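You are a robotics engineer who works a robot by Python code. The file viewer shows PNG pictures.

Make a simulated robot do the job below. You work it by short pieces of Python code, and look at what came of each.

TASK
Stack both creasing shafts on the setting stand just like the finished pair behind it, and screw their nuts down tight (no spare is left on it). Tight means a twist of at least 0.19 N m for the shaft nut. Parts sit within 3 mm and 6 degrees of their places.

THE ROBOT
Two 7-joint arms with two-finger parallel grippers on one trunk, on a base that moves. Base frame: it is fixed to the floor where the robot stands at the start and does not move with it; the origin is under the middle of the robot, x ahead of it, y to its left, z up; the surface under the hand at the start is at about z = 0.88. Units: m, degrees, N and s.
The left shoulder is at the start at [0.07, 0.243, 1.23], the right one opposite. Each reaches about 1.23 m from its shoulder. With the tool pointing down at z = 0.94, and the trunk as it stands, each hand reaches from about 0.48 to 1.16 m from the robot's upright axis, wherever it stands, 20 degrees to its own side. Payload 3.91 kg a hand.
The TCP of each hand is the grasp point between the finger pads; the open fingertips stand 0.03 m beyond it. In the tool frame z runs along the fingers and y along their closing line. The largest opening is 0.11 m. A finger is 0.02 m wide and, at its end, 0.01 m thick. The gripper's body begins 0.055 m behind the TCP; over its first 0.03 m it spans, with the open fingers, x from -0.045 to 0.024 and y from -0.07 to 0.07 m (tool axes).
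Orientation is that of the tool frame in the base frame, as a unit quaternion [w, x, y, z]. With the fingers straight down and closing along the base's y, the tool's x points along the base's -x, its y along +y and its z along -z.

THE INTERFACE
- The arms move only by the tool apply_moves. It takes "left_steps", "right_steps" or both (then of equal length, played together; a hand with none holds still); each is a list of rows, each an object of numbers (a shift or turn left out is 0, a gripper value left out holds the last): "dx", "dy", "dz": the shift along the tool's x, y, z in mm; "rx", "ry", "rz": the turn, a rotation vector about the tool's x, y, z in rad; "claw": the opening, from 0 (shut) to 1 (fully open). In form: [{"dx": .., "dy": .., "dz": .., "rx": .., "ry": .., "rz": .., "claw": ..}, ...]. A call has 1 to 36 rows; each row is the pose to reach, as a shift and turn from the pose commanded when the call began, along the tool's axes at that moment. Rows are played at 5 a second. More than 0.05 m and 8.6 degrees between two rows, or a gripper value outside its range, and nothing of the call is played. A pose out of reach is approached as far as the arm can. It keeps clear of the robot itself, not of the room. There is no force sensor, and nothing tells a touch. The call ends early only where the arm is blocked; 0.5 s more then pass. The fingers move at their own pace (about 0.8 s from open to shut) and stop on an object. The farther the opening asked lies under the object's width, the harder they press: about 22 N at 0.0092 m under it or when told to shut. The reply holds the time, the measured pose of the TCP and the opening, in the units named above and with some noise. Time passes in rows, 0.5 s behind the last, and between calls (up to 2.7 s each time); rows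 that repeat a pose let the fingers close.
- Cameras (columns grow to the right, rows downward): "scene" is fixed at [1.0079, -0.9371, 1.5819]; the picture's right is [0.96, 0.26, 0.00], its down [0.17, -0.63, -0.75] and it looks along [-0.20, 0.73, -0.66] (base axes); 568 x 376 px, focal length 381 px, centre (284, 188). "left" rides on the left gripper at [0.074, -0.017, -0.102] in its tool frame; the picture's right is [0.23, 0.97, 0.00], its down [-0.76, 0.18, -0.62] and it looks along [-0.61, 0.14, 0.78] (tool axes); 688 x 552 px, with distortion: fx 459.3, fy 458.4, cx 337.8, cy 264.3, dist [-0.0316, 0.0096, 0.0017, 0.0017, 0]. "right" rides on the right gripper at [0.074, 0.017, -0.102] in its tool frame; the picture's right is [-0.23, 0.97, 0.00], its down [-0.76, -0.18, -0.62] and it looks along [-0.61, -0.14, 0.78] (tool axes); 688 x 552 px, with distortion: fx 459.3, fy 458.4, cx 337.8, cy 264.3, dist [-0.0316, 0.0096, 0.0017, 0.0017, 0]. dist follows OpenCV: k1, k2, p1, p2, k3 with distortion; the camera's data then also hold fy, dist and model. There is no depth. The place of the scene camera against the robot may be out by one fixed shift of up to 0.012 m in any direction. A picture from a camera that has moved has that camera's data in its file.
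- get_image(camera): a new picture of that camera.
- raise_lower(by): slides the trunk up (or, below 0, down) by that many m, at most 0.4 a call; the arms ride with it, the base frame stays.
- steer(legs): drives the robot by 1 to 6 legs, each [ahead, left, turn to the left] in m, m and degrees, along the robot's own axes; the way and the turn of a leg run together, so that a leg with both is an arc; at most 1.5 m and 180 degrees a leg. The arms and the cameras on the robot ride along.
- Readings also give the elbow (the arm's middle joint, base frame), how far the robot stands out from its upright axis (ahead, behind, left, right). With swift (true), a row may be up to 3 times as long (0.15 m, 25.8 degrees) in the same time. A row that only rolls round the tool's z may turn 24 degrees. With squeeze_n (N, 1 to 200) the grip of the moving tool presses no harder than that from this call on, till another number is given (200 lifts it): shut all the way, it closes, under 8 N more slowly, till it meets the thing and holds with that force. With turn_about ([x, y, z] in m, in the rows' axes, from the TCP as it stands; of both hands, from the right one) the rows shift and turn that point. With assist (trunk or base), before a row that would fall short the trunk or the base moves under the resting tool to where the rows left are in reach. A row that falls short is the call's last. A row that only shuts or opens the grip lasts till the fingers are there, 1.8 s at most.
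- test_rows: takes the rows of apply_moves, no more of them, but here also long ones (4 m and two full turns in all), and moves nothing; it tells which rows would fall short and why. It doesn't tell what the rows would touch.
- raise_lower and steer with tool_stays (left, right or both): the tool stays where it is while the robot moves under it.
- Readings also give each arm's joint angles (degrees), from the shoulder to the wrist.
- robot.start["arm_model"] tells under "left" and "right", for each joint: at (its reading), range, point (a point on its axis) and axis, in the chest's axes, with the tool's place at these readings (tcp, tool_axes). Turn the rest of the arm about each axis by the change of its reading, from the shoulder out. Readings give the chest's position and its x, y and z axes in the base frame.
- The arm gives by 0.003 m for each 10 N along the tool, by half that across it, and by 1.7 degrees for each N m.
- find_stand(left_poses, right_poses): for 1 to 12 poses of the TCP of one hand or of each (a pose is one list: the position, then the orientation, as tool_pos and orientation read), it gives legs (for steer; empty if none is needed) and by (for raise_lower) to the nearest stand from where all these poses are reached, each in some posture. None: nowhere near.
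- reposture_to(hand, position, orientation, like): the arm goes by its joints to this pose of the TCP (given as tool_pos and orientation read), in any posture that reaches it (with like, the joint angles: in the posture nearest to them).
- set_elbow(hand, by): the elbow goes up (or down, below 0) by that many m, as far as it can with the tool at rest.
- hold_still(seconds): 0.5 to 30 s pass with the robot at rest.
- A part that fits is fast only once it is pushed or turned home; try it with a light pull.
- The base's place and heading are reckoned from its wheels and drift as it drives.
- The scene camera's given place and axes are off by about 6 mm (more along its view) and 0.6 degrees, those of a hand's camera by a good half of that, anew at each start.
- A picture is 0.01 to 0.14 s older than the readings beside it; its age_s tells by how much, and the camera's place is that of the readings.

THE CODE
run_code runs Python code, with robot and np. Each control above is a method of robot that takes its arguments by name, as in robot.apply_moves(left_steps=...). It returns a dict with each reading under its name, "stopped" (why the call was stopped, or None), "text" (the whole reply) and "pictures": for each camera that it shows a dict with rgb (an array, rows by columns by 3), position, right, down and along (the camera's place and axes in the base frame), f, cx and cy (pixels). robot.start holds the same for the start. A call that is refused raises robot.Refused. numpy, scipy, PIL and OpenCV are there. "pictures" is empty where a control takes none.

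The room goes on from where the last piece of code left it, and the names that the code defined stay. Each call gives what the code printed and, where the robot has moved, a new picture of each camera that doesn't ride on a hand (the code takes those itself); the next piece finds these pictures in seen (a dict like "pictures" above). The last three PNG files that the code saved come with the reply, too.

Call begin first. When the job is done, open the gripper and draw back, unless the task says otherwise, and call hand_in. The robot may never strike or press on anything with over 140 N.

Request:
begin()

```text
The code runs in /workdir/runs/start0.
time: 0.0
left_tool_pos: [0.7425, 0.0442, 1.152]
left_orientation: [0.0, 0.0, 1.0, 0.001]
left_finger_gap: 0.1102
left_joint angles: [77.0, 27.7, -60.0, 104.1, 83.4, -115.4, 71.7]
left_elbow: [0.5537, 0.4643, 1.1348]
right_tool_pos: [0.6403, -0.4615, 1.2073]
right_orientation: [-0.002, 0.0, 1.0, 0.0]
right_finger_gap: 0.11
right_joint angles: [71.7, 70.0, -47.5, 114.8, -85.4, 115.2, -136.6]
right_elbow: [0.2795, -0.7412, 1.187]
trunk travel left (down, up): [-0.675, 0.265]
robot x, y, heading: [-0.0009, 0.0018, 0.3]
stands out: [0.801, 0.27, 0.554, 0.839]
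chest position: [0.0116, -0.0038, 1.2302]
chest axes: [[1.0, 0.0, -0.0092], [0.0, 1.0, 0.0028], [0.0092, -0.0028, 1.0]]
at 0 s; pictures: scene
```

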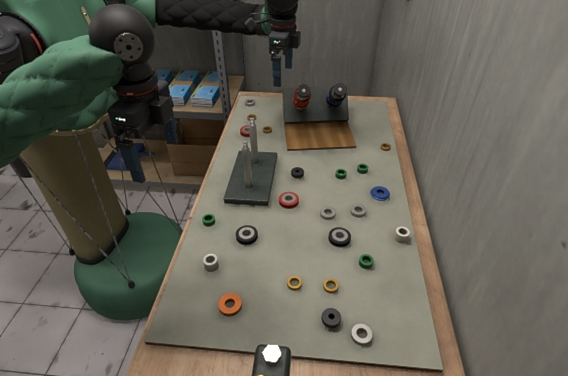

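```python
import numpy as np, cv2, json
from PIL import Image
print(robot.start.keys())
print(robot.start['arm_model'])
def save(p,name,scale=1):
    im=Image.fromarray(p['rgb'])
    if scale!=1: im=im.resize((int(im.width*scale),int(im.height*scale)),Image.LANCZOS)
    im.save(name)
for c in ['scene','left','right']:
    r=robot.get_image(camera=c)
    p=r['pictures'][c]
    print({k:v for k,v in p.items() if k!='rgb'})
    save(p,c+'.png',2.5 if c=='scene' else 1.5)
```

```text
dict_keys(['stopped', 'text', 'time', 'left_tool_pos', 'left_orientation', 'left_finger_gap', 'left_joint angles', 'left_elbow', 'right_tool_pos', 'right_orientation', 'right_finger_gap', 'right_joint angles', 'right_elbow', 'trunk travel left (down, up)', 'robot x, y, heading', 'stands out', 'chest position', 'chest axes', 'pictures', 'arm_model'])
{'left': {'at': [77.02, 27.71, -60.0, 104.09, 83.36, -115.44, 71.71], 'range': [[-66.0, 170.0], [-23.0, 147.0], [-147.0, 147.0], [2.0, 144.0], [-164.0, 164.0], [-115.0, 115.0], [-172.0, 172.0]], 'point': [[0.0586, 0.1593, 0.0009], [0.0586, 0.2459, 0.0006], [0.1989, 0.3213, -0.0306], [0.5448, 0.4687, -0.0883], [0.6244, 0.3418, -0.0216], [0.718, 0.0514, 0.1271], [0.7189, 0.0511, 0.0722]], 'axis': [[0.0, -1.0, 0.0028], [0.2156, 0.0027, 0.9765], [-0.8645, -0.4644, 0.1921], [0.0403, -0.4451, -0.8946], [-0.2755, 0.8556, -0.4382], [-0.9494, -0.3138, -0.0158], [-0.0181, 0.0042, 0.9998]], 'slides': [False, False, False, False, False, False, False], 'tcp': [0.7214, 0.0506, -0.0628], 'tool_axes': [[-0.9998, 0.0, -0.0181], [0.0, 1.0, -0.0042], [0.0181, -0.0042, -0.9998]]}, 'right': {'at': [71.73, 70.01, -47.53, 114.76, -85.36, 115.21, -136.6], 'range': [[-66.0, 170.0], [-23.0, 147.0], [-147.0, 147.0], [2.0, 144.0], [-164.0, 164.0], [-115.0, 115.0], [-172.0, 172.0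]], 'point': [[0.0586, -0.1524, 0.0017], [0.0586, -0.2391, 0.002], [0.1115, -0.3916, -0.0145], [0.2669, -0.738, -0.037], [0.3951, -0.6661, 0.0356], [0.6158, -0.4544, 0.183], [0.6167, -0.4546, 0.128]], 'axis': [[0.0, -1.0, 0.0028], [-0.3048, -0.0027, -0.9524], [0.3256, -0.94, -0.1016], [-0.3795, -0.2283, 0.8966], [0.65, 0.6238, 0.434], [-0.6869, 0.7266, -0.0156], [0.0172, -0.0052, -0.9998]], 'slides': [False, False, False, False, False, False, False], 'tcp': [0.619, -0.4553, -0.007], 'tool_axes': [[-0.9999, 0.0, -0.0172], [0.0001, 1.0, -0.0052], [0.0172, -0.0052, -0.9998]]}}
{'position': array([ 1.0079, -0.9371,  1.5819]), 'right': array([0.9644, 0.2643, 0.    ]), 'down': array([ 0.1738, -0.6342, -0.7534]), 'along': array([-0.1992,  0.7266, -0.6575]), 'f': 380.6, 'cx': 284.0, 'cy': 188.0, 'age_s': 0.05}
{'position': array([0.6685, 0.0272, 1.2536]), 'right': array([-0.2267,  0.9739,  0.002 ]), 'down': array([0.7616, 0.176 , 0.6236]), 'along': array([ 0.6071,  0.143 , -0.7817]), 'f': 459.3, 'cx': 337.8, 'cy': 264.3, 'fy': 458.4, 'dist': array([-0.0316,  0.0096,  0.0017,  0.0017,  0.    ]), 'model': 'radial', 'age_s': 0.029}
{'position': array([ 0.5666, -0.445 ,  1.3088]), 'right': array([0.2264, 0.974 , 0.0019]), 'down': array([ 0.7628, -0.1786,  0.6215]), 'along': array([ 0.6058, -0.1393, -0.7834]), 'f': 459.3, 'cx': 337.8, 'cy': 264.3, 'fy': 458.4, 'dist': array([-0.0316,  0.0096,  0.0017,  0.0017,  0.    ]), 'model': 'radial', 'age_s': 0.024}
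at 0 s; pictures: scene.png, left.png, right.png
```

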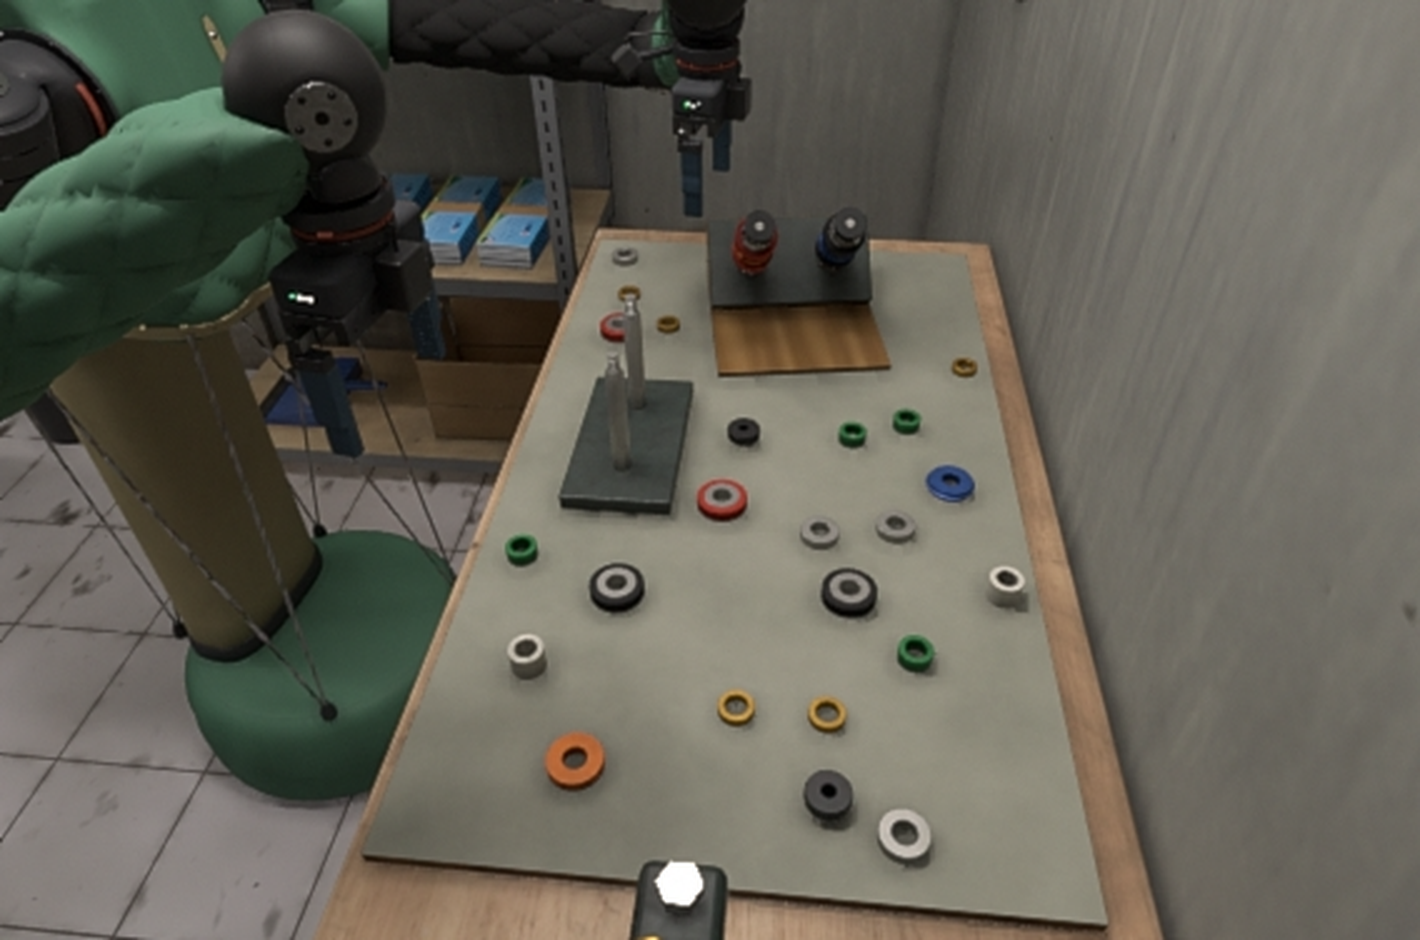

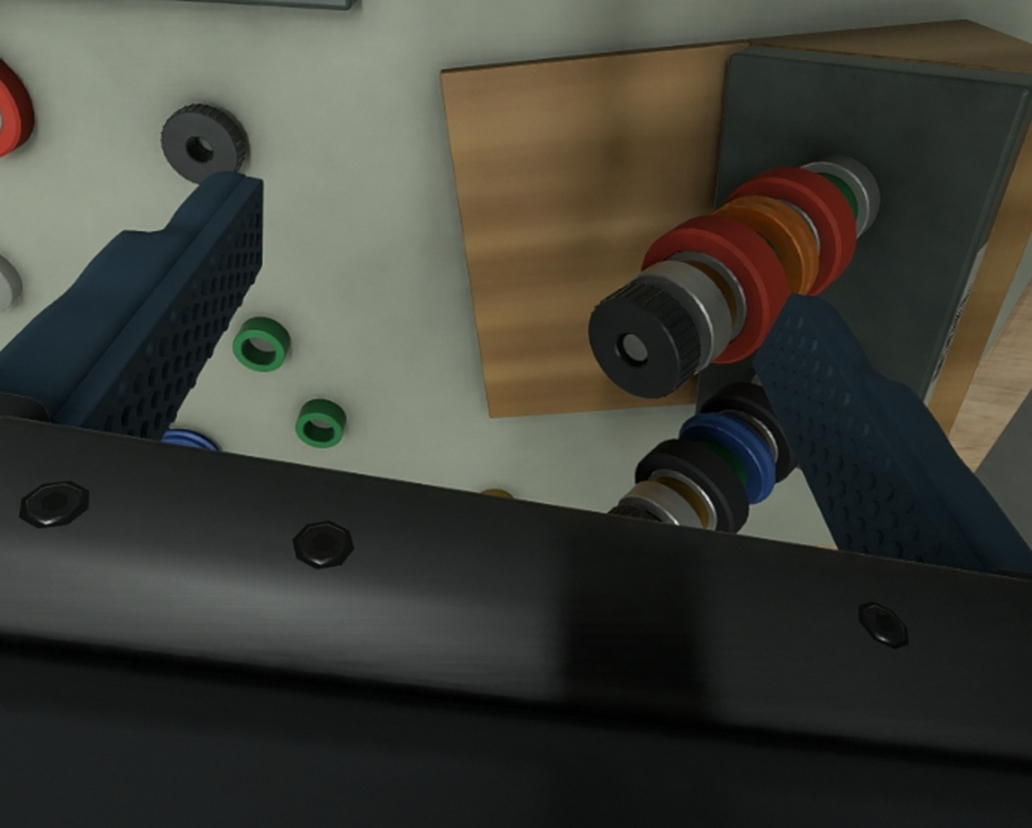

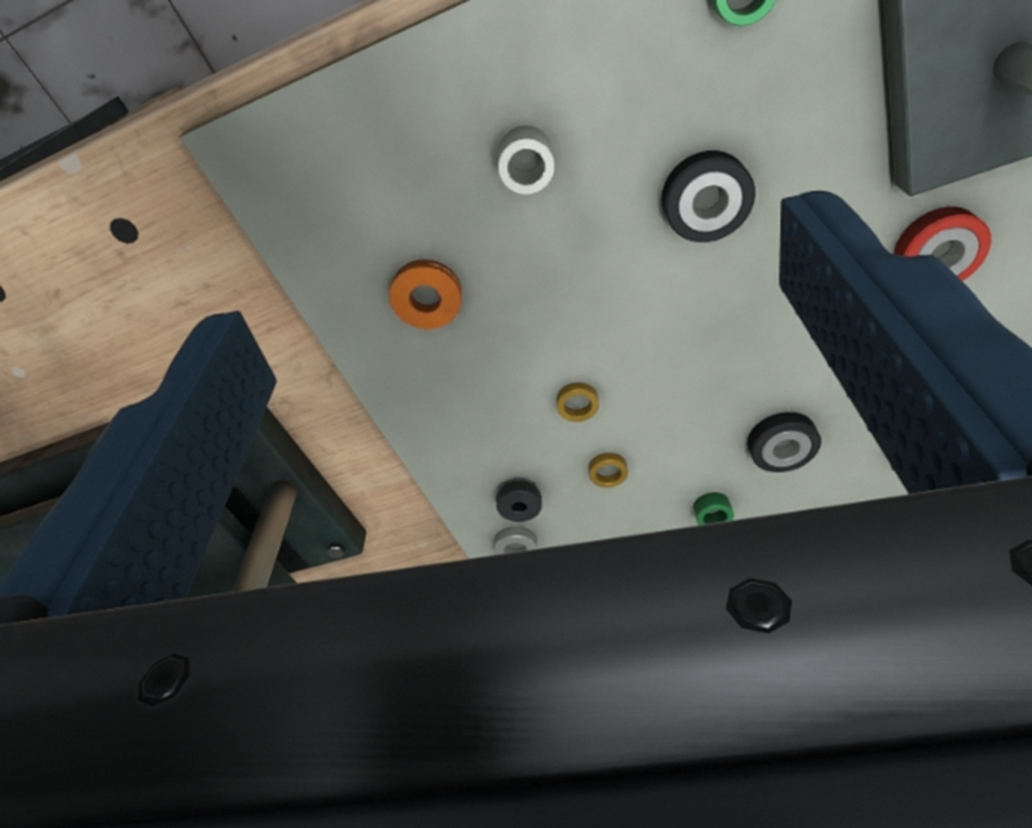

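```python
import time, pickle
from scipy.spatial.transform import Rotation as Rot
def q2R(q): return Rot.from_quat([q[1],q[2],q[3],q[0]]).as_matrix()
def R2q(R):
    q=Rot.from_matrix(R).as_quat(); return [q[3],q[0],q[1],q[2]]
def Kd(p):
    K=np.array([[p['f'],0,p['cx']],[0,p.get('fy',p['f']),p['cy']],[0,0,1.]]); d=np.array(p.get('dist',np.zeros(5)),float)
    return K,d
def camR(p):
    M=np.array([p['right'],p['down'],p['along']],float).T
    u,s,vt=np.linalg.svd(M); return u@vt
def ray(p,u,v):
    K,d=Kd(p)
    n=cv2.undistortPoints(np.array([[[u,v]]],float),K,d)[0,0]
    r=camR(p)@np.array([n[0],n[1],1.]); return np.array(p['position'],float),r/np.linalg.norm(r)
def onz(p,u,v,z):
    o,r=ray(p,u,v); return o+r*(z-o[2])/r[2]
def proj(p,X):
    X=np.atleast_2d(np.array(X,float)); K,d=Kd(p)
    Xc=(X-np.array(p['position']))@camR(p)
    uv,_=cv2.projectPoints(Xc,np.zeros(3),np.zeros(3),K,d); return uv[:,0,:]
def tri(obs):
    A=np.zeros((3,3));b=np.zeros(3)
    rs=[ray(*o) for o in obs]
    for o,r in rs:
        M=np.eye(3)-np.outer(r,r);A+=M;b+=M@o
    X=np.linalg.solve(A,b)
    return X,[float(np.linalg.norm(np.cross(X-o,r))) for o,r in rs]
def img(c):
    r=robot.get_image(camera=c); return r['pictures'][c]
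S0=img('scene');L0=img('left');R0=img('right')
np.set_printoptions(precision=4,suppress=True,linewidth=150)
print(tri([(S0,575/2.5,758/2.5),(R0,425/1.5,297/1.5)]))
print(tri([(S0,743/2.5,428/2.5),(L0,200/1.5,148/1.5)]))
print(tri([(S0,760/2.5,226/2.5),(L0,633/1.5,348/1.5)]))
print(tri([(S0,720/2.5,373/2.5),(L0,442/1.5,71/1.5)]))
print(tri([(S0,888/2.5,367/2.5),(L0,490/1.5,417/1.5)]))
for n,(u,v) in dict(s1=(621,465),s2=(637,404),c1=(561,500),c2=(670,503),c3=(693,381),c4=(598,379)).items(): print(n,onz(S0,u/2.5,v/2.5,0.895))
for n,(u,v) in dict(a=(364,855),b=(1105,920),c=(967,253),d=(600,240)).items(): print(n,onz(S0,u/2.5,v/2.5,0.88))
print(robot.get_image(camera='left').keys())
```

```text
(array([ 0.7881, -0.5528,  0.8964]), [0.000638847581941098, 0.0006388475819410494])
(array([ 0.8188, -0.1   ,  0.8982]), [0.0009533057970127582, 0.0009533057970125517])
(array([0.7893, 0.1   , 1.0519]), [0.004045994473613852, 0.0040459944736137305])
(array([0.7593, 0.0158, 0.8847]), [0.00046674851411304793, 0.00046674851411299253])
(array([0.9657, 0.084 , 0.89  ]), [0.0047516248436650955, 0.004751624843664978])
s1 [ 0.7028 -0.1959  0.895 ]
s2 [ 0.6842 -0.0856  0.895 ]
c1 [ 0.6604 -0.2664  0.895 ]
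c2 [ 0.7731 -0.2403  0.895 ]
c3 [ 0.7357 -0.0231  0.895 ]
c4 [ 0.6216 -0.05    0.895 ]
a [ 0.6581 -0.6644  0.88  ]
b [ 1.2041 -0.5657  0.88  ]
c [1.0392 0.425  0.88  ]
d [0.4872 0.3168 0.88  ]
dict_keys(['stopped', 'text', 'taken', 'pictures'])
at 0 s; pictures: none, as the robot has not moved
```

```python
RD=np.array([[-1,0,0],[0,1,0],[0,0,-1.]])
def Rz(d): return Rot.from_euler('z',d,degrees=True).as_matrix()
def Ry(d): return Rot.from_euler('y',d,degrees=True).as_matrix()
def Rx(d): return Rot.from_euler('x',d,degrees=True).as_matrix()
def down(yaw): return Rz(yaw)@RD
ST=dict(robot.start)
CMD={h:[np.array(ST[h+'_tool_pos'],float),q2R(ST[h+'_orientation'])] for h in ['left','right']}
CMD['left'][1]=RD.copy();CMD['right'][1]=RD.copy()
def meas(h,r=None):
    r=r or ST
    return np.array(r[h+'_tool_pos'],float),q2R(r[h+'_orientation'])
def rows_for(h,poses):
    p0,Ra=CMD[h]; rows=[]
    for (p,R,c) in poses:
        d=Ra.T@(np.array(p)-p0)*1000; rv=Rot.from_matrix(Ra.T@R).as_rotvec()
        row=dict(dx=float(d[0]),dy=float(d[1]),dz=float(d[2]),rx=float(rv[0]),ry=float(rv[1]),rz=float(rv[2]))
        if c is not None: row['claw']=float(c)
        rows.append(row)
    return rows
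def interp(p0,Ra,p1,Rb,step=0.04,astep=8,c=None):
    rv=Rot.from_matrix(Ra.T@Rb).as_rotvec()
    n=int(max(1,np.ceil(np.linalg.norm(np.array(p1)-p0)/step-1e-9),np.ceil(np.degrees(np.linalg.norm(rv))/astep-1e-9)))
    return [(p0+(np.array(p1)-p0)*i/n,Ra@Rot.from_rotvec(rv*i/n).as_matrix(),c) for i in range(1,n+1)]
def play(h,poses,verbose=True,**kw):
    global ST
    for i in range(0,len(poses),36):
        ch=poses[i:i+36]
        r=robot.apply_moves(**{h+'_steps':rows_for(h,ch)},**kw)
        ST=r
        CMD[h]=[np.array(ch[-1][0],float),ch[-1][1]]
        if r['stopped']:
            print('STOPPED',r['stopped']); print(r['text'])
            CMD[h]=list(meas(h)); return r
    if verbose: rep(h)
    return r
def rep(h):
    p,R=meas(h)
    print(h,'t',ST['time'],'pos',p,'err mm',np.round((p-CMD[h][0])*1000,1),'rot err',np.round(np.degrees(Rot.from_matrix(R@CMD[h][1].T).as_rotvec()),2),'gap',ST[h+'_finger_gap'],'q',ST[h+'_joint angles'])
def goto(h,p,R=None,c=None,step=0.04,astep=8,hold=0,verbose=True,**kw):
    if R is None: R=CMD[h][1]
    ps=interp(CMD[h][0],CMD[h][1],p,R,step,astep,c)
    ps+= [ps[-1]]*hold
    return play(h,ps,verbose,**kw)
def test(h,p,R):
    ps=interp(CMD[h][0],CMD[h][1],p,R,0.06,12)
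    r=robot.test_rows(**{h+'_steps':rows_for(h,ps)}); print(r['text'])
    return r
test('left',[0.80,0.22,1.17],down(-76))
test('left',[0.80,0.22,1.13],down(-76))
```

```text
every row is in reach
every row is in reach
at 0 s; pictures: scene
```

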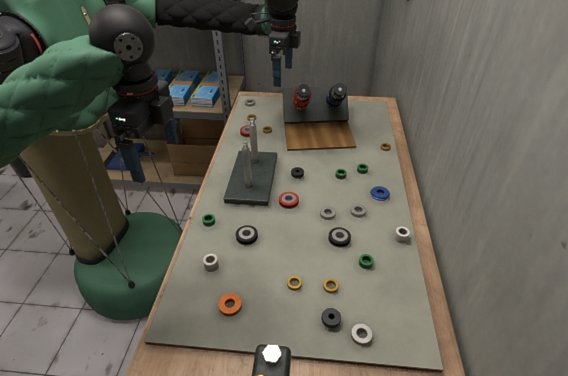

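```python
PICS={}
def snap(c,name,scale=1.5,show=True):
    p=img(c); p=dict(p); p['cam']=c
    if c!='scene':
        p['cmd']=(CMD[c][0].copy(),CMD[c][1].copy()); p['meas']=meas(c); p['gap']=ST[c+'_finger_gap']
    PICS[name]=p
    if show: save(p,name+'.png',scale)
    return p
goto('left',[0.80,0.22,1.17],down(-76),hold=2)
snap('left','f1')
```

```text
left t 3.2 pos [0.7972 0.2214 1.1719] err mm [-2.8  1.4  1.9] rot err [-0.07 -0.09  0.06] gap 0.1102 q [91.7, 44.9, -76.7, 99.5, 93.2, -103.6, -20.9]
at 3 s; pictures: scene, f1.png
```

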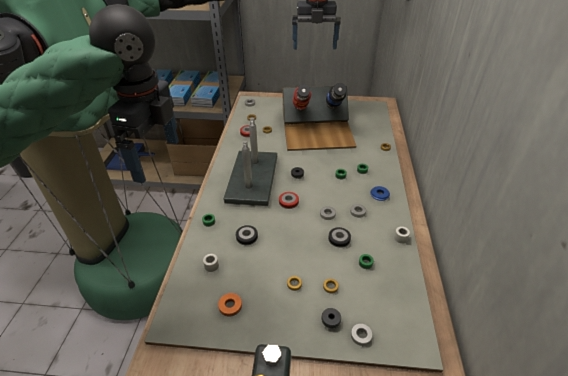

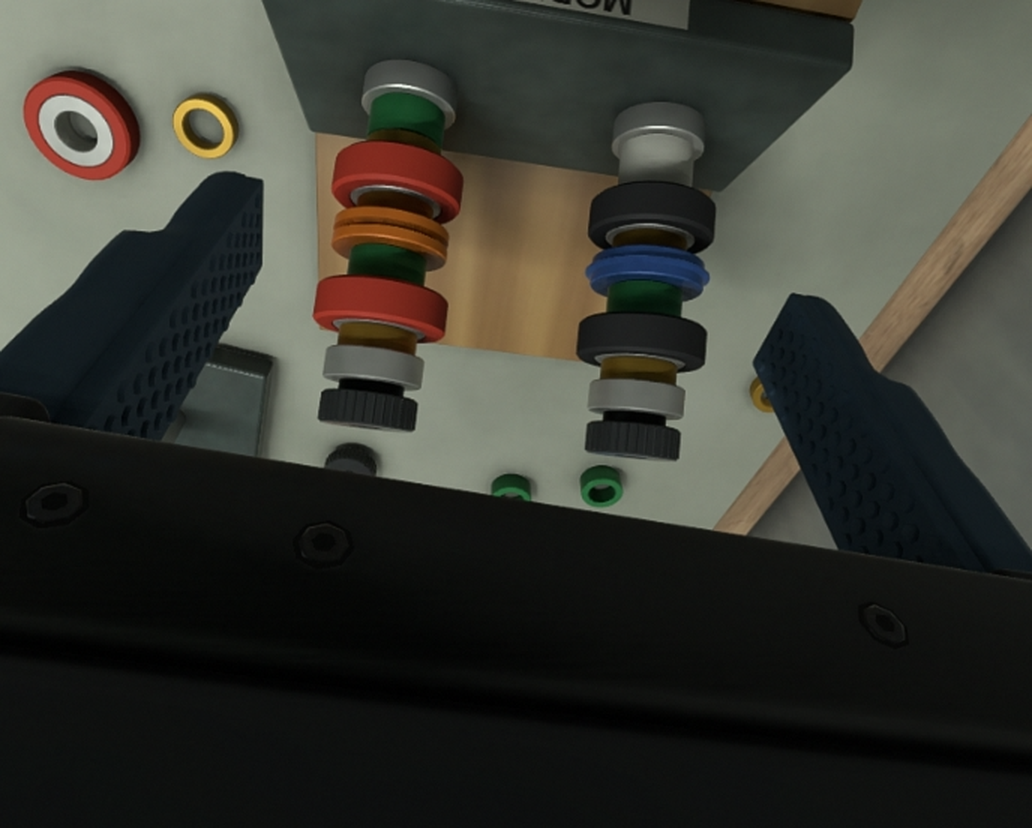

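```python
def crop(p,box,name,scale=4,gain=1.0,rot=0):
    a=p['rgb'].astype(float)
    if gain!=1: a=255*(a/255)**(1/gain)
    im=Image.fromarray(a.clip(0,255).astype(np.uint8)).crop(box)
    im=im.resize((int(im.width*scale),int(im.height*scale)),Image.BICUBIC)
    if rot: im=im.rotate(rot,expand=True)
    im.save(name)
crop(PICS['f1'],(190,20,500,320),'z1.png',4,1.4,180)
goto('left',[0.79,0.29,1.15],down(-76),hold=2)
snap('left','f2')
```

```text
left t 4.4 pos [0.7919 0.2924 1.1549] err mm [1.9 2.4 4.9] rot err [-0.07 -0.09  0.06] gap 0.1102 q [89.7, 51.0, -75.9, 100.5, 92.0, -103.3, -26.3]
at 4 s; pictures: scene, z1.png, f2.png
```

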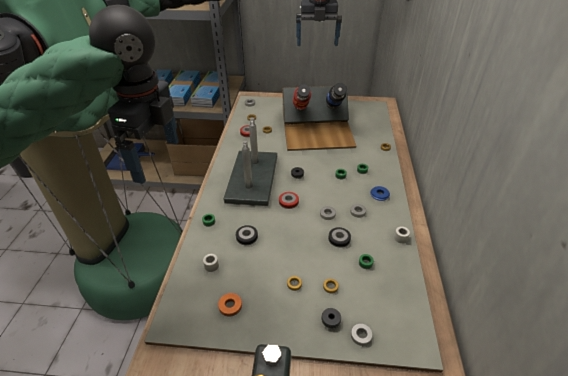

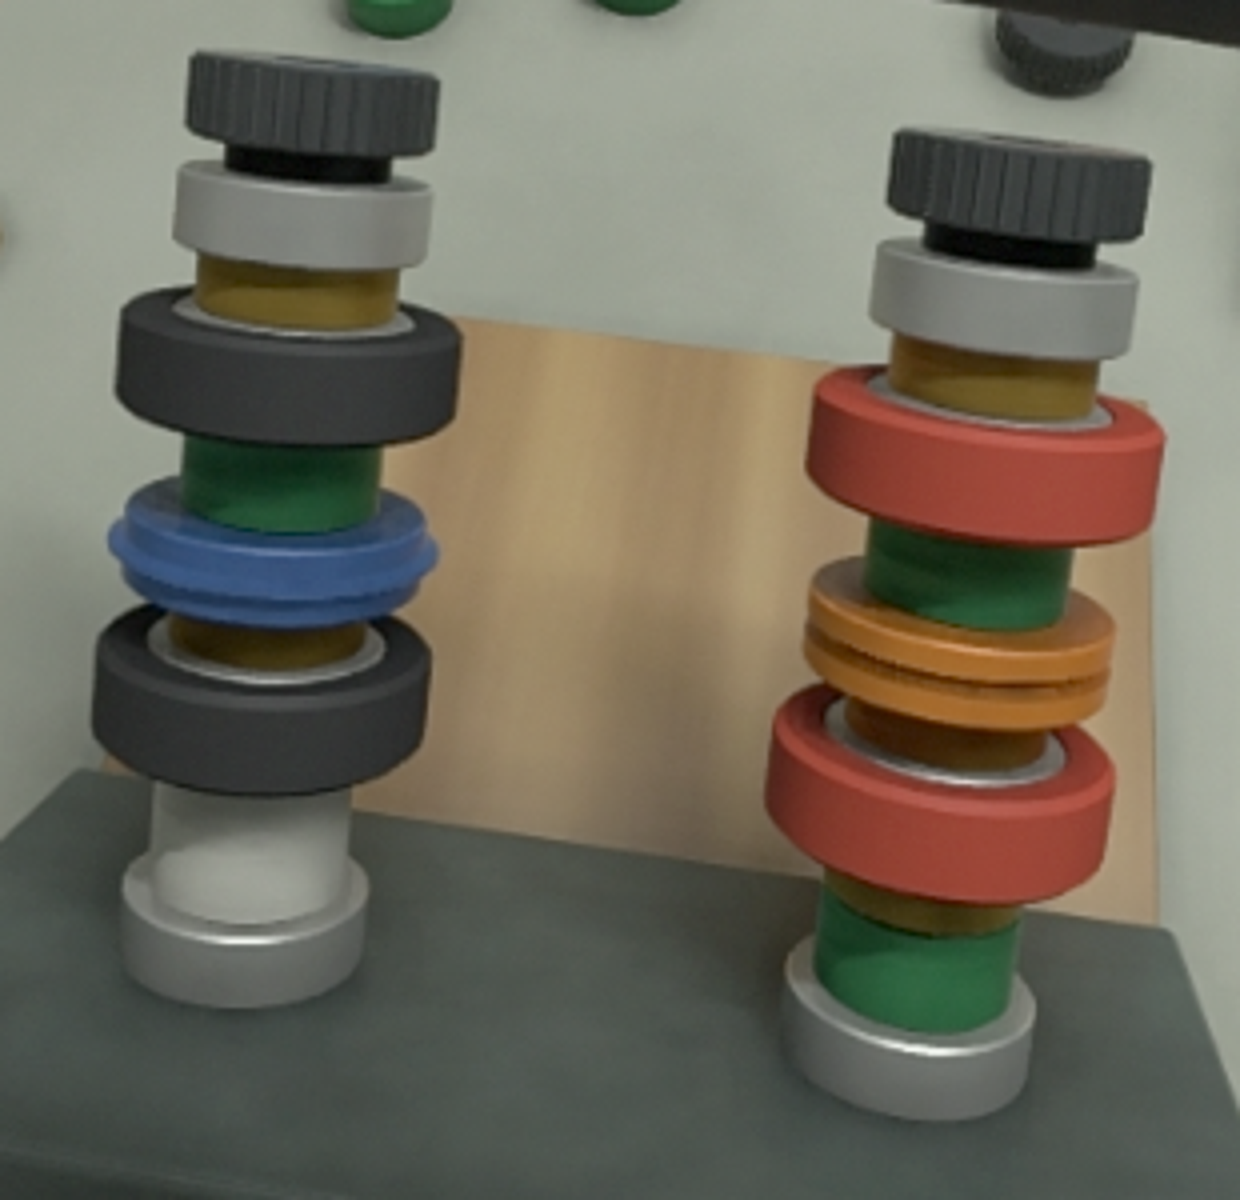

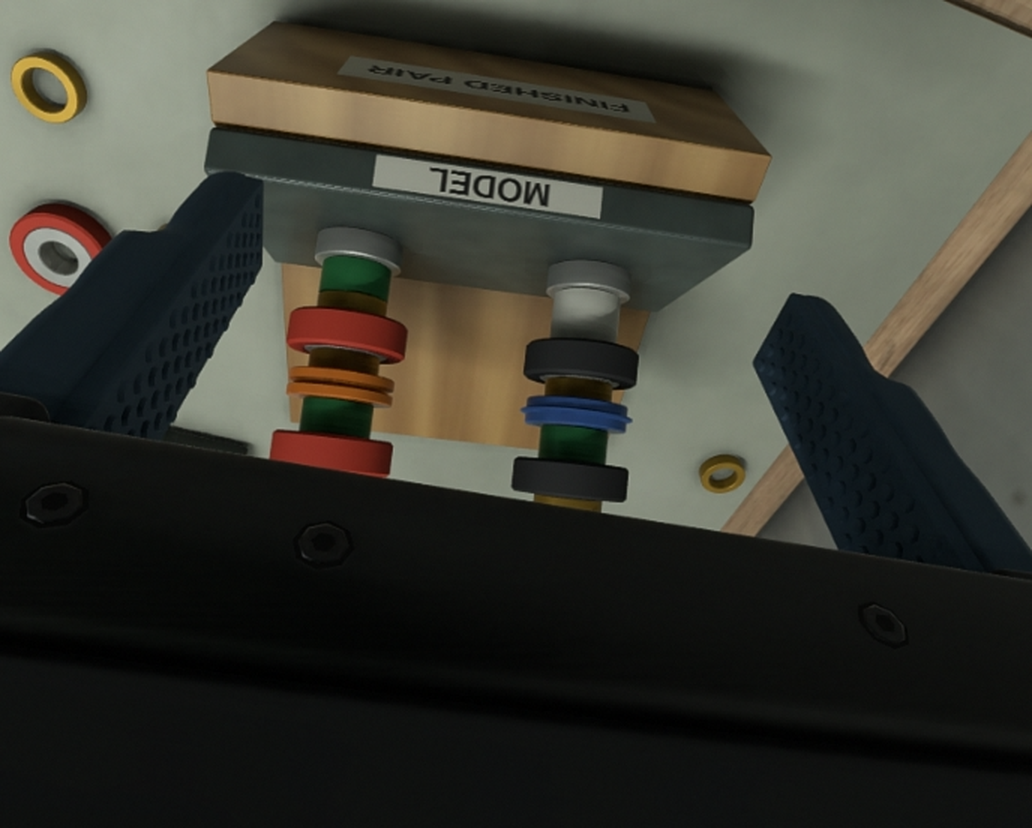

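```python
for i in range(6):
    ST=robot.hold_still(seconds=0.5); rep('left'); print(ST['chest position'],ST['robot x, y, heading'],ST['right_tool_pos'])
print(ST['text'])
f1,f2=PICS['f1'],PICS['f2']
print(tri([(f1,689/1.5,29/1.5),(f2,601/1.5,219/1.5)]))
print(tri([(f1,852/1.5,62/1.5),(f2,751/1.5,246/1.5)]))
print(tri([(f1,586/1.5,271/1.5),(f2,520/1.5,410/1.5)]))
crop(f2,(160,130,440,350),'z1.png',4.5,1.5,180)
```

```text
left t 4.9 pos [0.7919 0.2925 1.155 ] err mm [1.9 2.5 5. ] rot err [-0.07 -0.09  0.06] gap 0.1102 q [89.8, 50.9, -75.9, 100.4, 92.0, -103.3, -26.3]
[0.0108, -0.0027, 1.2257] [-0.0009, 0.0018, 0.3] [0.6422, -0.4628, 1.2071]
left t 5.4 pos [0.7917 0.2924 1.155 ] err mm [1.7 2.4 5. ] rot err [-0.07 -0.09  0.06] gap 0.1102 q [89.7, 50.9, -75.9, 100.4, 92.0, -103.3, -26.3]
[0.0101, -0.002, 1.2247] [-0.0009, 0.0018, 0.3] [0.6419, -0.4626, 1.2073]
left t 5.9 pos [0.7918 0.2922 1.1549] err mm [1.8 2.2 4.9] rot err [-0.07 -0.09  0.06] gap 0.1102 q [89.7, 50.9, -75.9, 100.4, 92.0, -103.3, -26.2]
[0.0101, -0.0021, 1.2247] [-0.0009, 0.0018, 0.3] [0.642, -0.4626, 1.2073]
left t 6.5 pos [0.7918 0.2923 1.1548] err mm [1.8 2.3 4.8] rot err [-0.07 -0.09  0.06] gap 0.1102 q [89.7, 50.9, -75.9, 100.4, 92.0, -103.3, -26.2]
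[0.0101, -0.0021, 1.2247] [-0.0009, 0.0018, 0.3] [0.642, -0.4626, 1.2072]
left t 7.0 pos [0.7918 0.2923 1.1549] err mm [1.8 2.3 4.9] rot err [-0.07 -0.09  0.06] gap 0.1102 q [89.7, 50.9, -75.9, 100.4, 92.0, -103.3, -26.2]
[0.0101, -0.0021, 1.2247] [-0.0009, 0.0018, 0.3] [0.642, -0.4626, 1.2072]
left t 7.5 pos [0.7918 0.2923 1.1549] err mm [1.8 2.3 4.9] rot err [-0.07 -0.09  0.06] gap 0.1102 q [89.7, 50.9, -75.9, 100.4, 92.0, -103.3, -26.2]
[0.0101, -0.0021, 1.2247] [-0.0009, 0.0018, 0.3] [0.642, -0.4626, 1.2072]
time: 7.5
left_tool_pos: [0.7918, 0.2923, 1.1549]
left_orientation: [0.001, 0.615, 0.788, 0.0]
left_finger_gap: 0.1102
left_joint angles: [89.7, 50.9, -75.9, 100.4, 92.0, -103.3, -26.2]
left_elbow: [0.4411, 0.6405, 1.2296]
right_tool_pos: [0.642, -0.4626, 1.2072]
right_orientation: [-0.002, 0.0, 1.0, 0.001]
right_finger_gap: 0.11
right_joint angles: [72.8, 70.3, -48.5, 114.4, -84.9, 115.0, -136.9]
right_elbow: [0.2774, -0.7431, 1.1879]
trunk travel left (down, up): [-0.671, 0.269]
robot x, y, heading: [-0.0009, 0.0018, 0.3]
stands out: [0.863, 0.27, 0.73, 0.837]
chest position: [0.0101, -0.0021, 1.2247]
chest axes: [[1.0, 0.0, -0.0088], [0.0, 1.0, 0.0011], [0.0088, -0.0011, 1.0]]
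(array([0.8417, 0.2753, 1.0026]), [0.00018364121453956083, 0.0001836412145399112])
(array([0.8999, 0.2941, 1.0056]), [7.729539069137698e-06, 7.7295390692677e-06])
(array([0.8577, 0.1773, 1.0068]), [0.0004523086460698027, 0.00045230864606954385])
at 7 s; pictures: scene, z1.png
```

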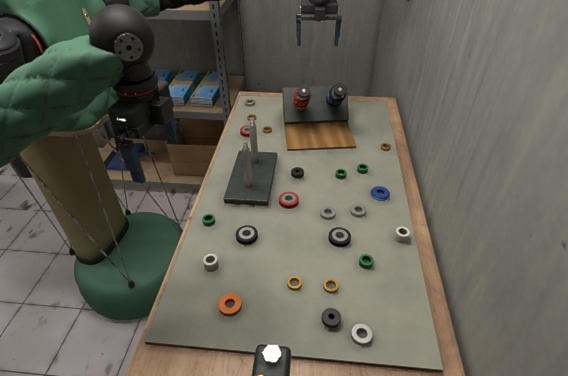

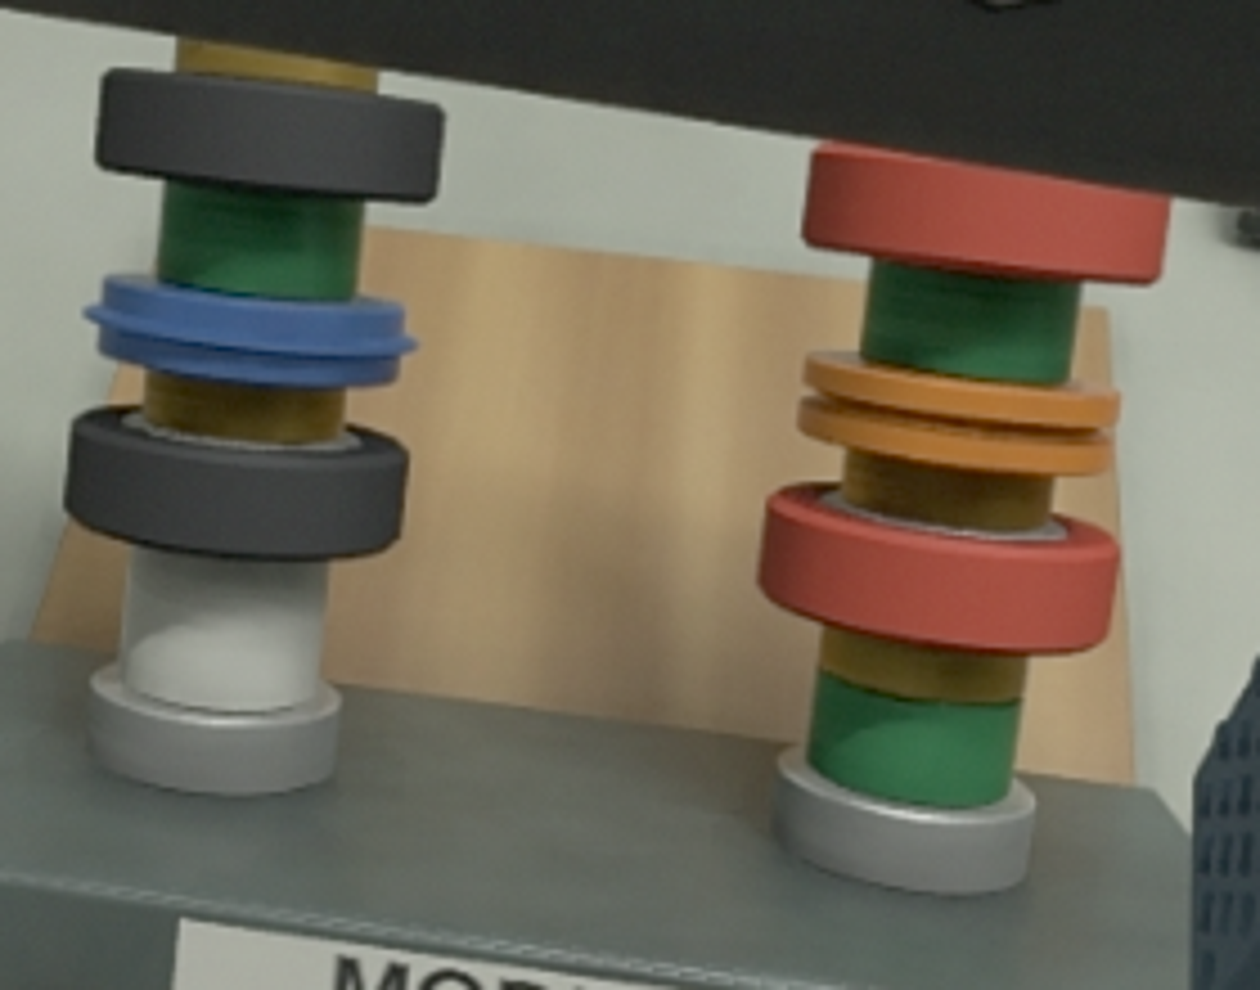

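```python
goto('left',[0.80,0.24,1.13],down(-76),hold=2)
snap('left','f3',show=False)
crop(PICS['f3'],(140,0,560,345),'z1.png',3,1.5,180)
goto('left',[0.78,0.20,1.17],down(-76),hold=0)
goto('left',[0.66,-0.02,1.16],down(-76),hold=2)
snap('left','s1')
goto('left',[0.62,-0.15,1.14],down(14),hold=2)
snap('left','s2')
```

```text
left t 8.6 pos [0.7996 0.2412 1.1327] err mm [-0.4  1.2  2.7] rot err [-0.07 -0.09  0.06] gap 0.1102 q [89.6, 46.8, -77.8, 99.9, 91.3, -101.4, -22.8]
left t 9.5 pos [0.7803 0.1993 1.1738] err mm [ 0.3 -0.7  3.8] rot err [ 0.02 -0.16  0.06] gap 0.1102 q [91.6, 44.2, -76.1, 101.8, 93.8, -104.1, -17.8]
left t 12.3 pos [ 0.6594 -0.0193  1.1626] err mm [-0.6  0.7  2.6] rot err [-0.07 -0.09  0.06] gap 0.1102 q [94.3, 28.7, -80.4, 112.0, 97.4, -99.1, 8.2]
left t 15.3 pos [ 0.6179 -0.1489  1.1428] err mm [-2.1  1.1  2.8] rot err [ 0.21  0.14 -0.11] gap 0.1102 q [97.6, 15.8, -85.9, 108.2, 98.4, -93.5, 106.9]
at 15 s; pictures: scene, z1.png, s1.png, s2.png
```

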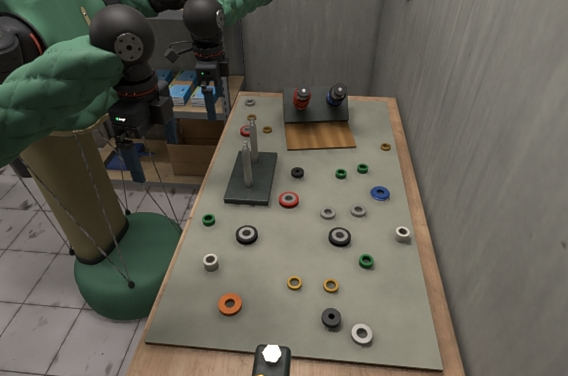

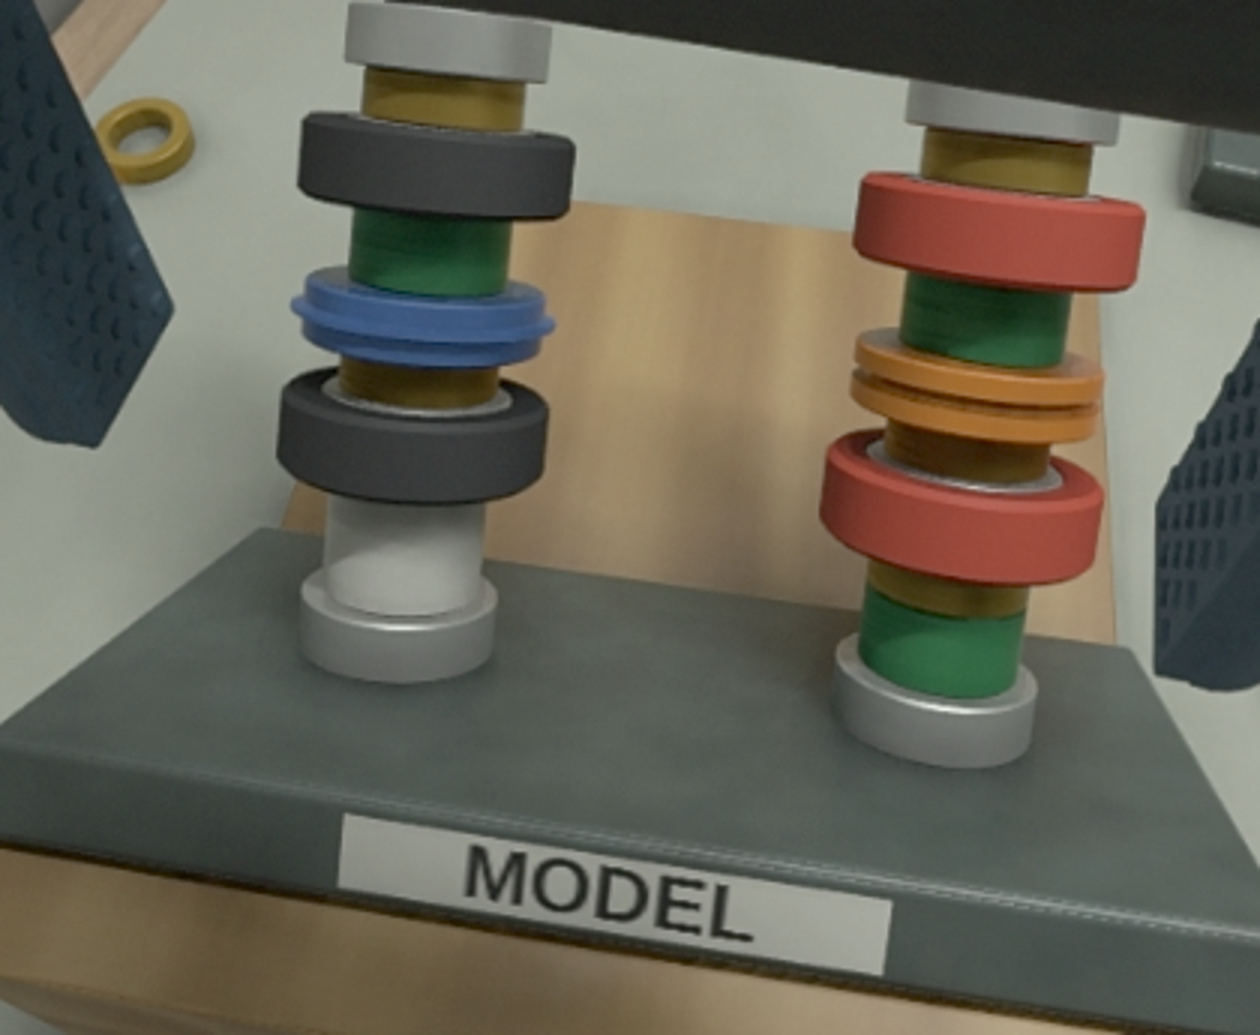

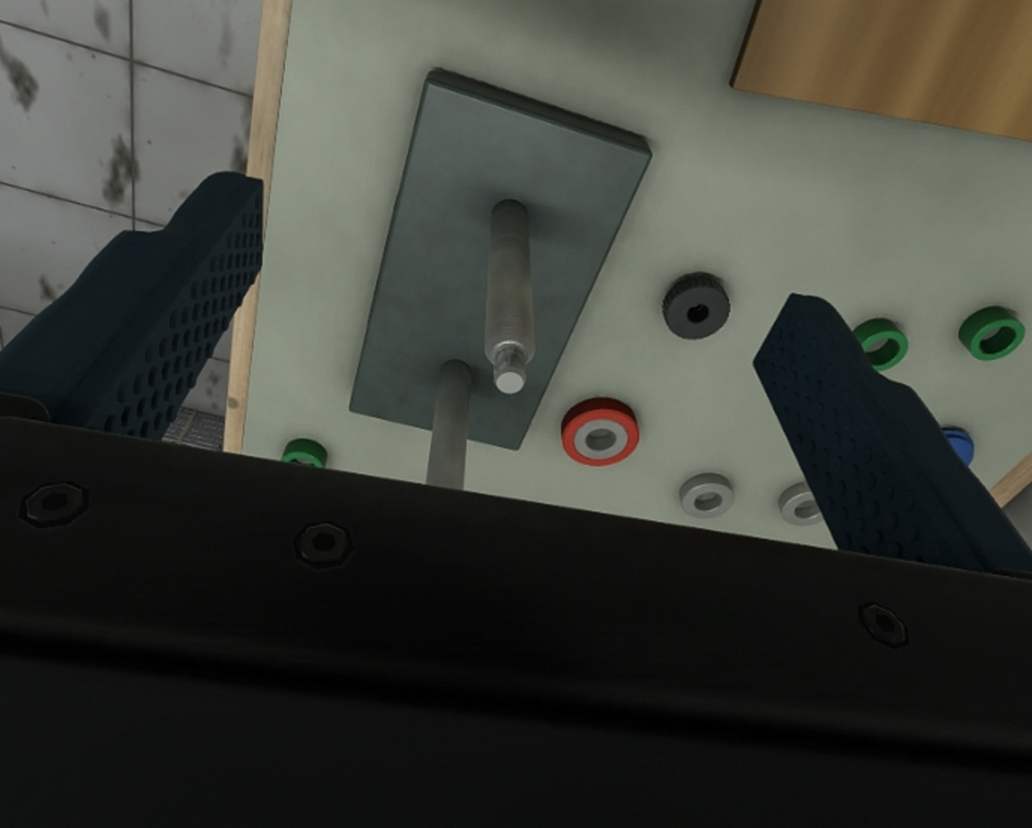

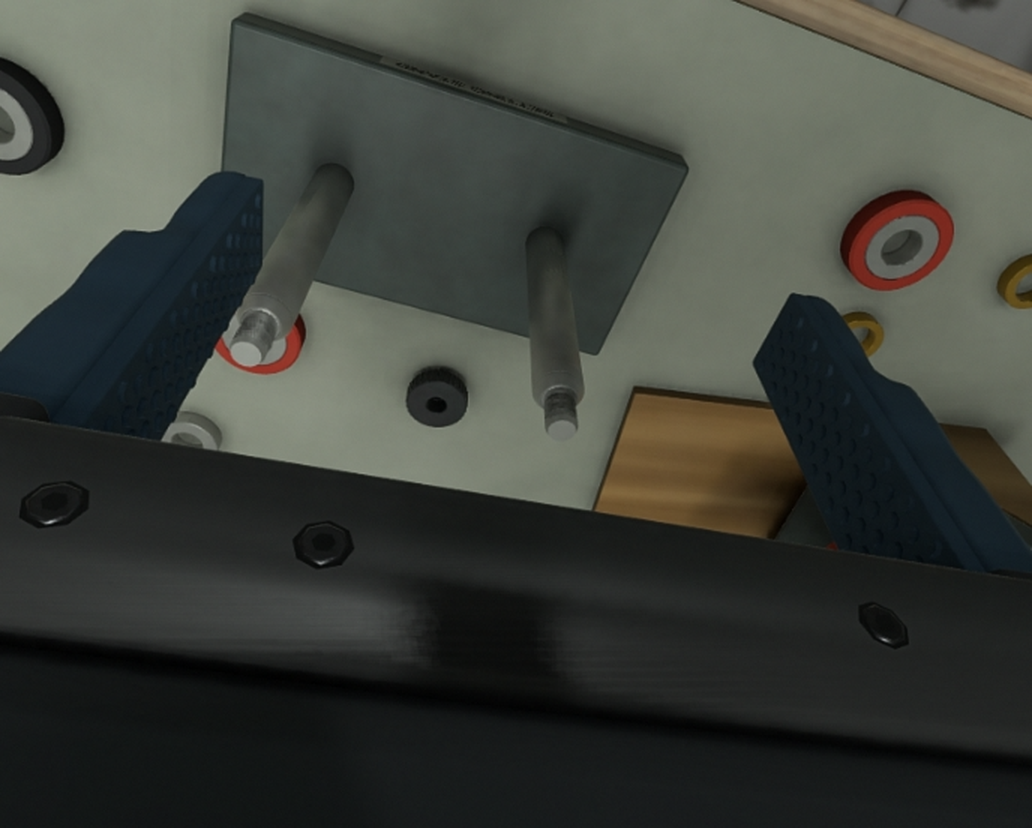

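```python
R=Rz(12)@Ry(-15)@RD
r=test('left',[0.55,-0.16,1.08],R)
if 'every row' in r['text']:
    goto('left',[0.55,-0.16,1.08],R,hold=2)
    snap('left','s3')
    crop(PICS['s3'],(150,0,550,300),'z1.png',3,1.5,180)
```

```text
every row is in reach
left t 16.5 pos [ 0.5491 -0.1588  1.0834] err mm [-0.9  1.2  3.4] rot err [ 0.02 -0.02  0.16] gap 0.1102 q [99.4, 12.5, -92.9, 119.9, 84.0, -92.0, 119.5]
at 17 s; pictures: scene, s3.png, z1.png
```

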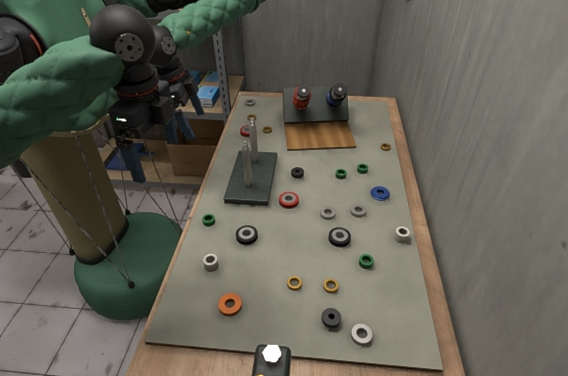

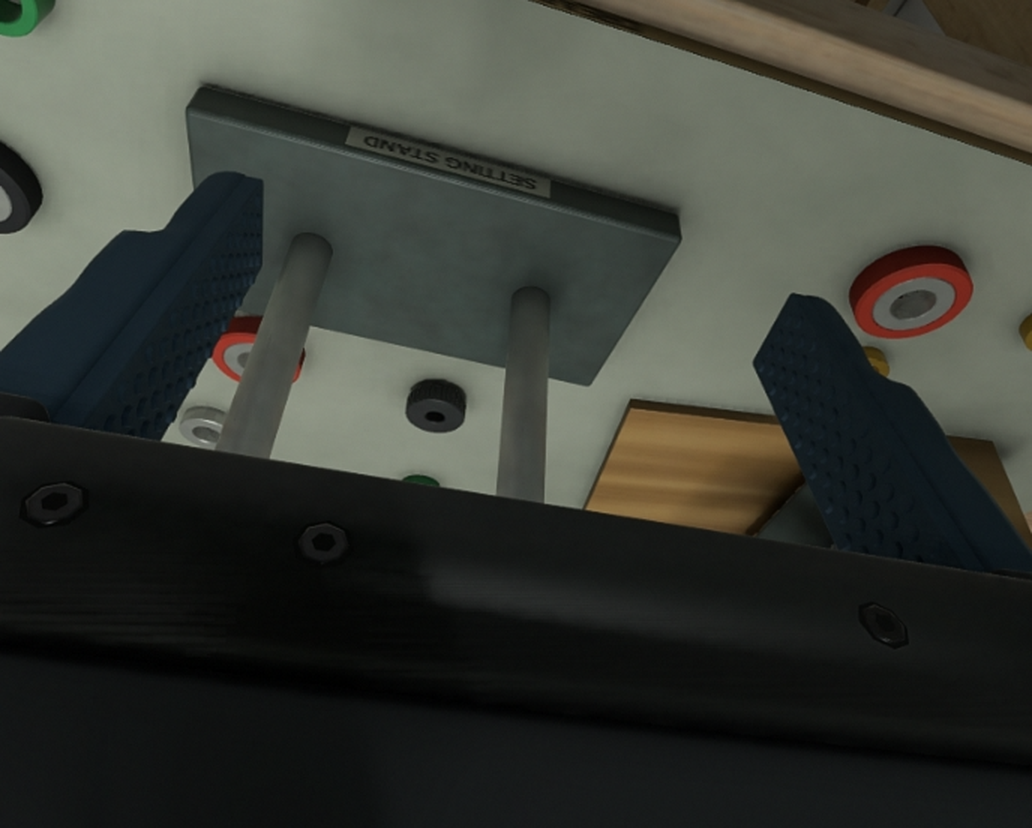

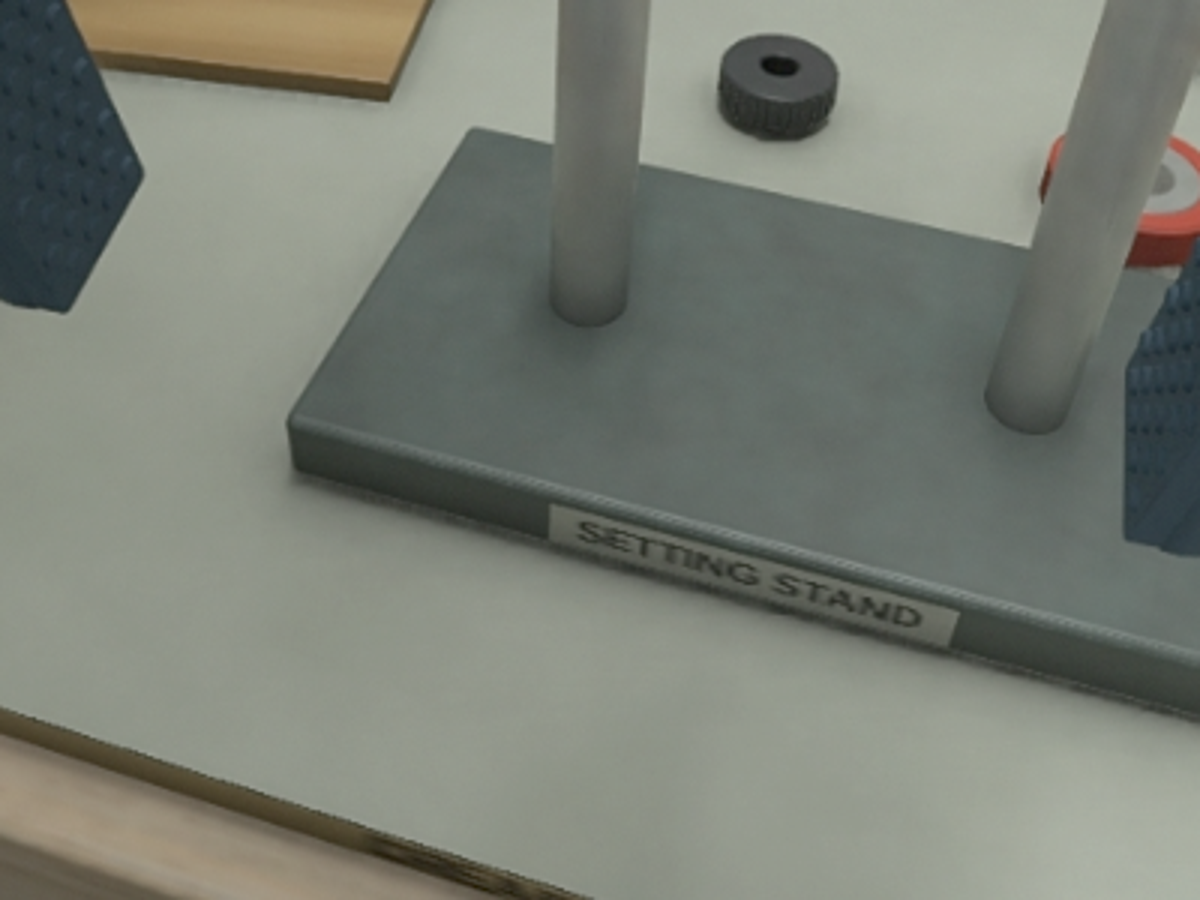

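```python
s1,s2=PICS['s1'],PICS['s2']
print('L top',tri([(s1,510/1.5,380/1.5),(s2,562/1.5,428/1.5),(S0,630/2.5,298/2.5)]))
print('R top',tri([(s2,247/1.5,354/1.5),(S0,613/2.5,355/2.5)]))
print('plate',tri([(s1,651/1.5,154/1.5),(s2,597/1.5,354/1.5),(PICS['s3'],590/1.5,385/1.5)]))
print('nut',tri([(s1,697/1.5,312/1.5),(s2,436/1.5,404/1.5),(PICS['s3'],435/1.5,416/1.5)]))
px=dict(g1=(521,546),g2=(852,431),g3=(906,418),g4=(915,649),y1=(736,704),y2=(827,711),y3=(668,322),y4=(629,291),y5=(964,365),w1=(526,648),w2=(1007,578),
 c1=(819,528),c2=(896,523),c3=(624,253),c4=(904,832),r1=(722,495),r2=(616,324),b1=(616,582),b2=(849,587),o=(575,757),u=(950,480),n1=(743,427),n2=(828,790))
HG=dict(g=.014,y=.008,w=.022,c=.010,r=.014,b=.014,o=.012,u=.012,n=.018)
P={k:onz(S0,u/2.5,v/2.5,0.884+HG[k[0]]) for k,(u,v) in px.items()}
for k in P: print(k,P[k])
```

```text
L top (array([ 0.6919, -0.0915,  1.0497]), [0.0057269102987738555, 0.004612705410945407, 0.00678069144533508])
R top (array([ 0.7094, -0.2026,  1.0489]), [0.003167660766904325, 0.003167660766904425])
plate (array([ 0.7426, -0.0249,  0.9025]), [0.004330137996031945, 0.004690919754564416, 0.00045674524318177576])
nut (array([ 0.8265, -0.0947,  0.8979]), [0.0030415122002121356, 0.004118423057445657, 0.0012312574070584758])
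g1 [ 0.6488 -0.343   0.898 ]
g2 [ 0.9398 -0.0727  0.898 ]
g3 [ 0.9968 -0.032   0.898 ]
g4 [ 1.0432 -0.3687  0.898 ]
y1 [ 0.9014 -0.4641  0.892 ]
y2 [ 0.9782 -0.4504  0.892 ]
y3 [0.6647 0.1016 0.892 ]
y4 [0.588  0.1642 0.892 ]
y5 [1.0549 0.1044 0.892 ]
w1 [ 0.709  -0.4657  0.906 ]
w2 [ 1.1185 -0.2666  0.906 ]
c1 [ 0.9315 -0.2348  0.894 ]
c2 [ 1.007  -0.2065  0.894 ]
c3 [0.5462 0.2629 0.894 ]
c4 [ 1.0542 -0.5442  0.894 ]
r1 [ 0.8237 -0.2169  0.898 ]
r2 [0.6027 0.0697 0.898 ]
b1 [ 0.7568 -0.3635  0.898 ]
b2 [ 0.9743 -0.3106  0.898 ]
o [ 0.7881 -0.5512  0.896 ]
u [ 1.0552 -0.1263  0.896 ]
n1 [ 0.8186 -0.1035  0.902 ]
n2 [ 0.9921 -0.5295  0.902 ]
at 17 s; pictures: none, as the robot has not moved
```

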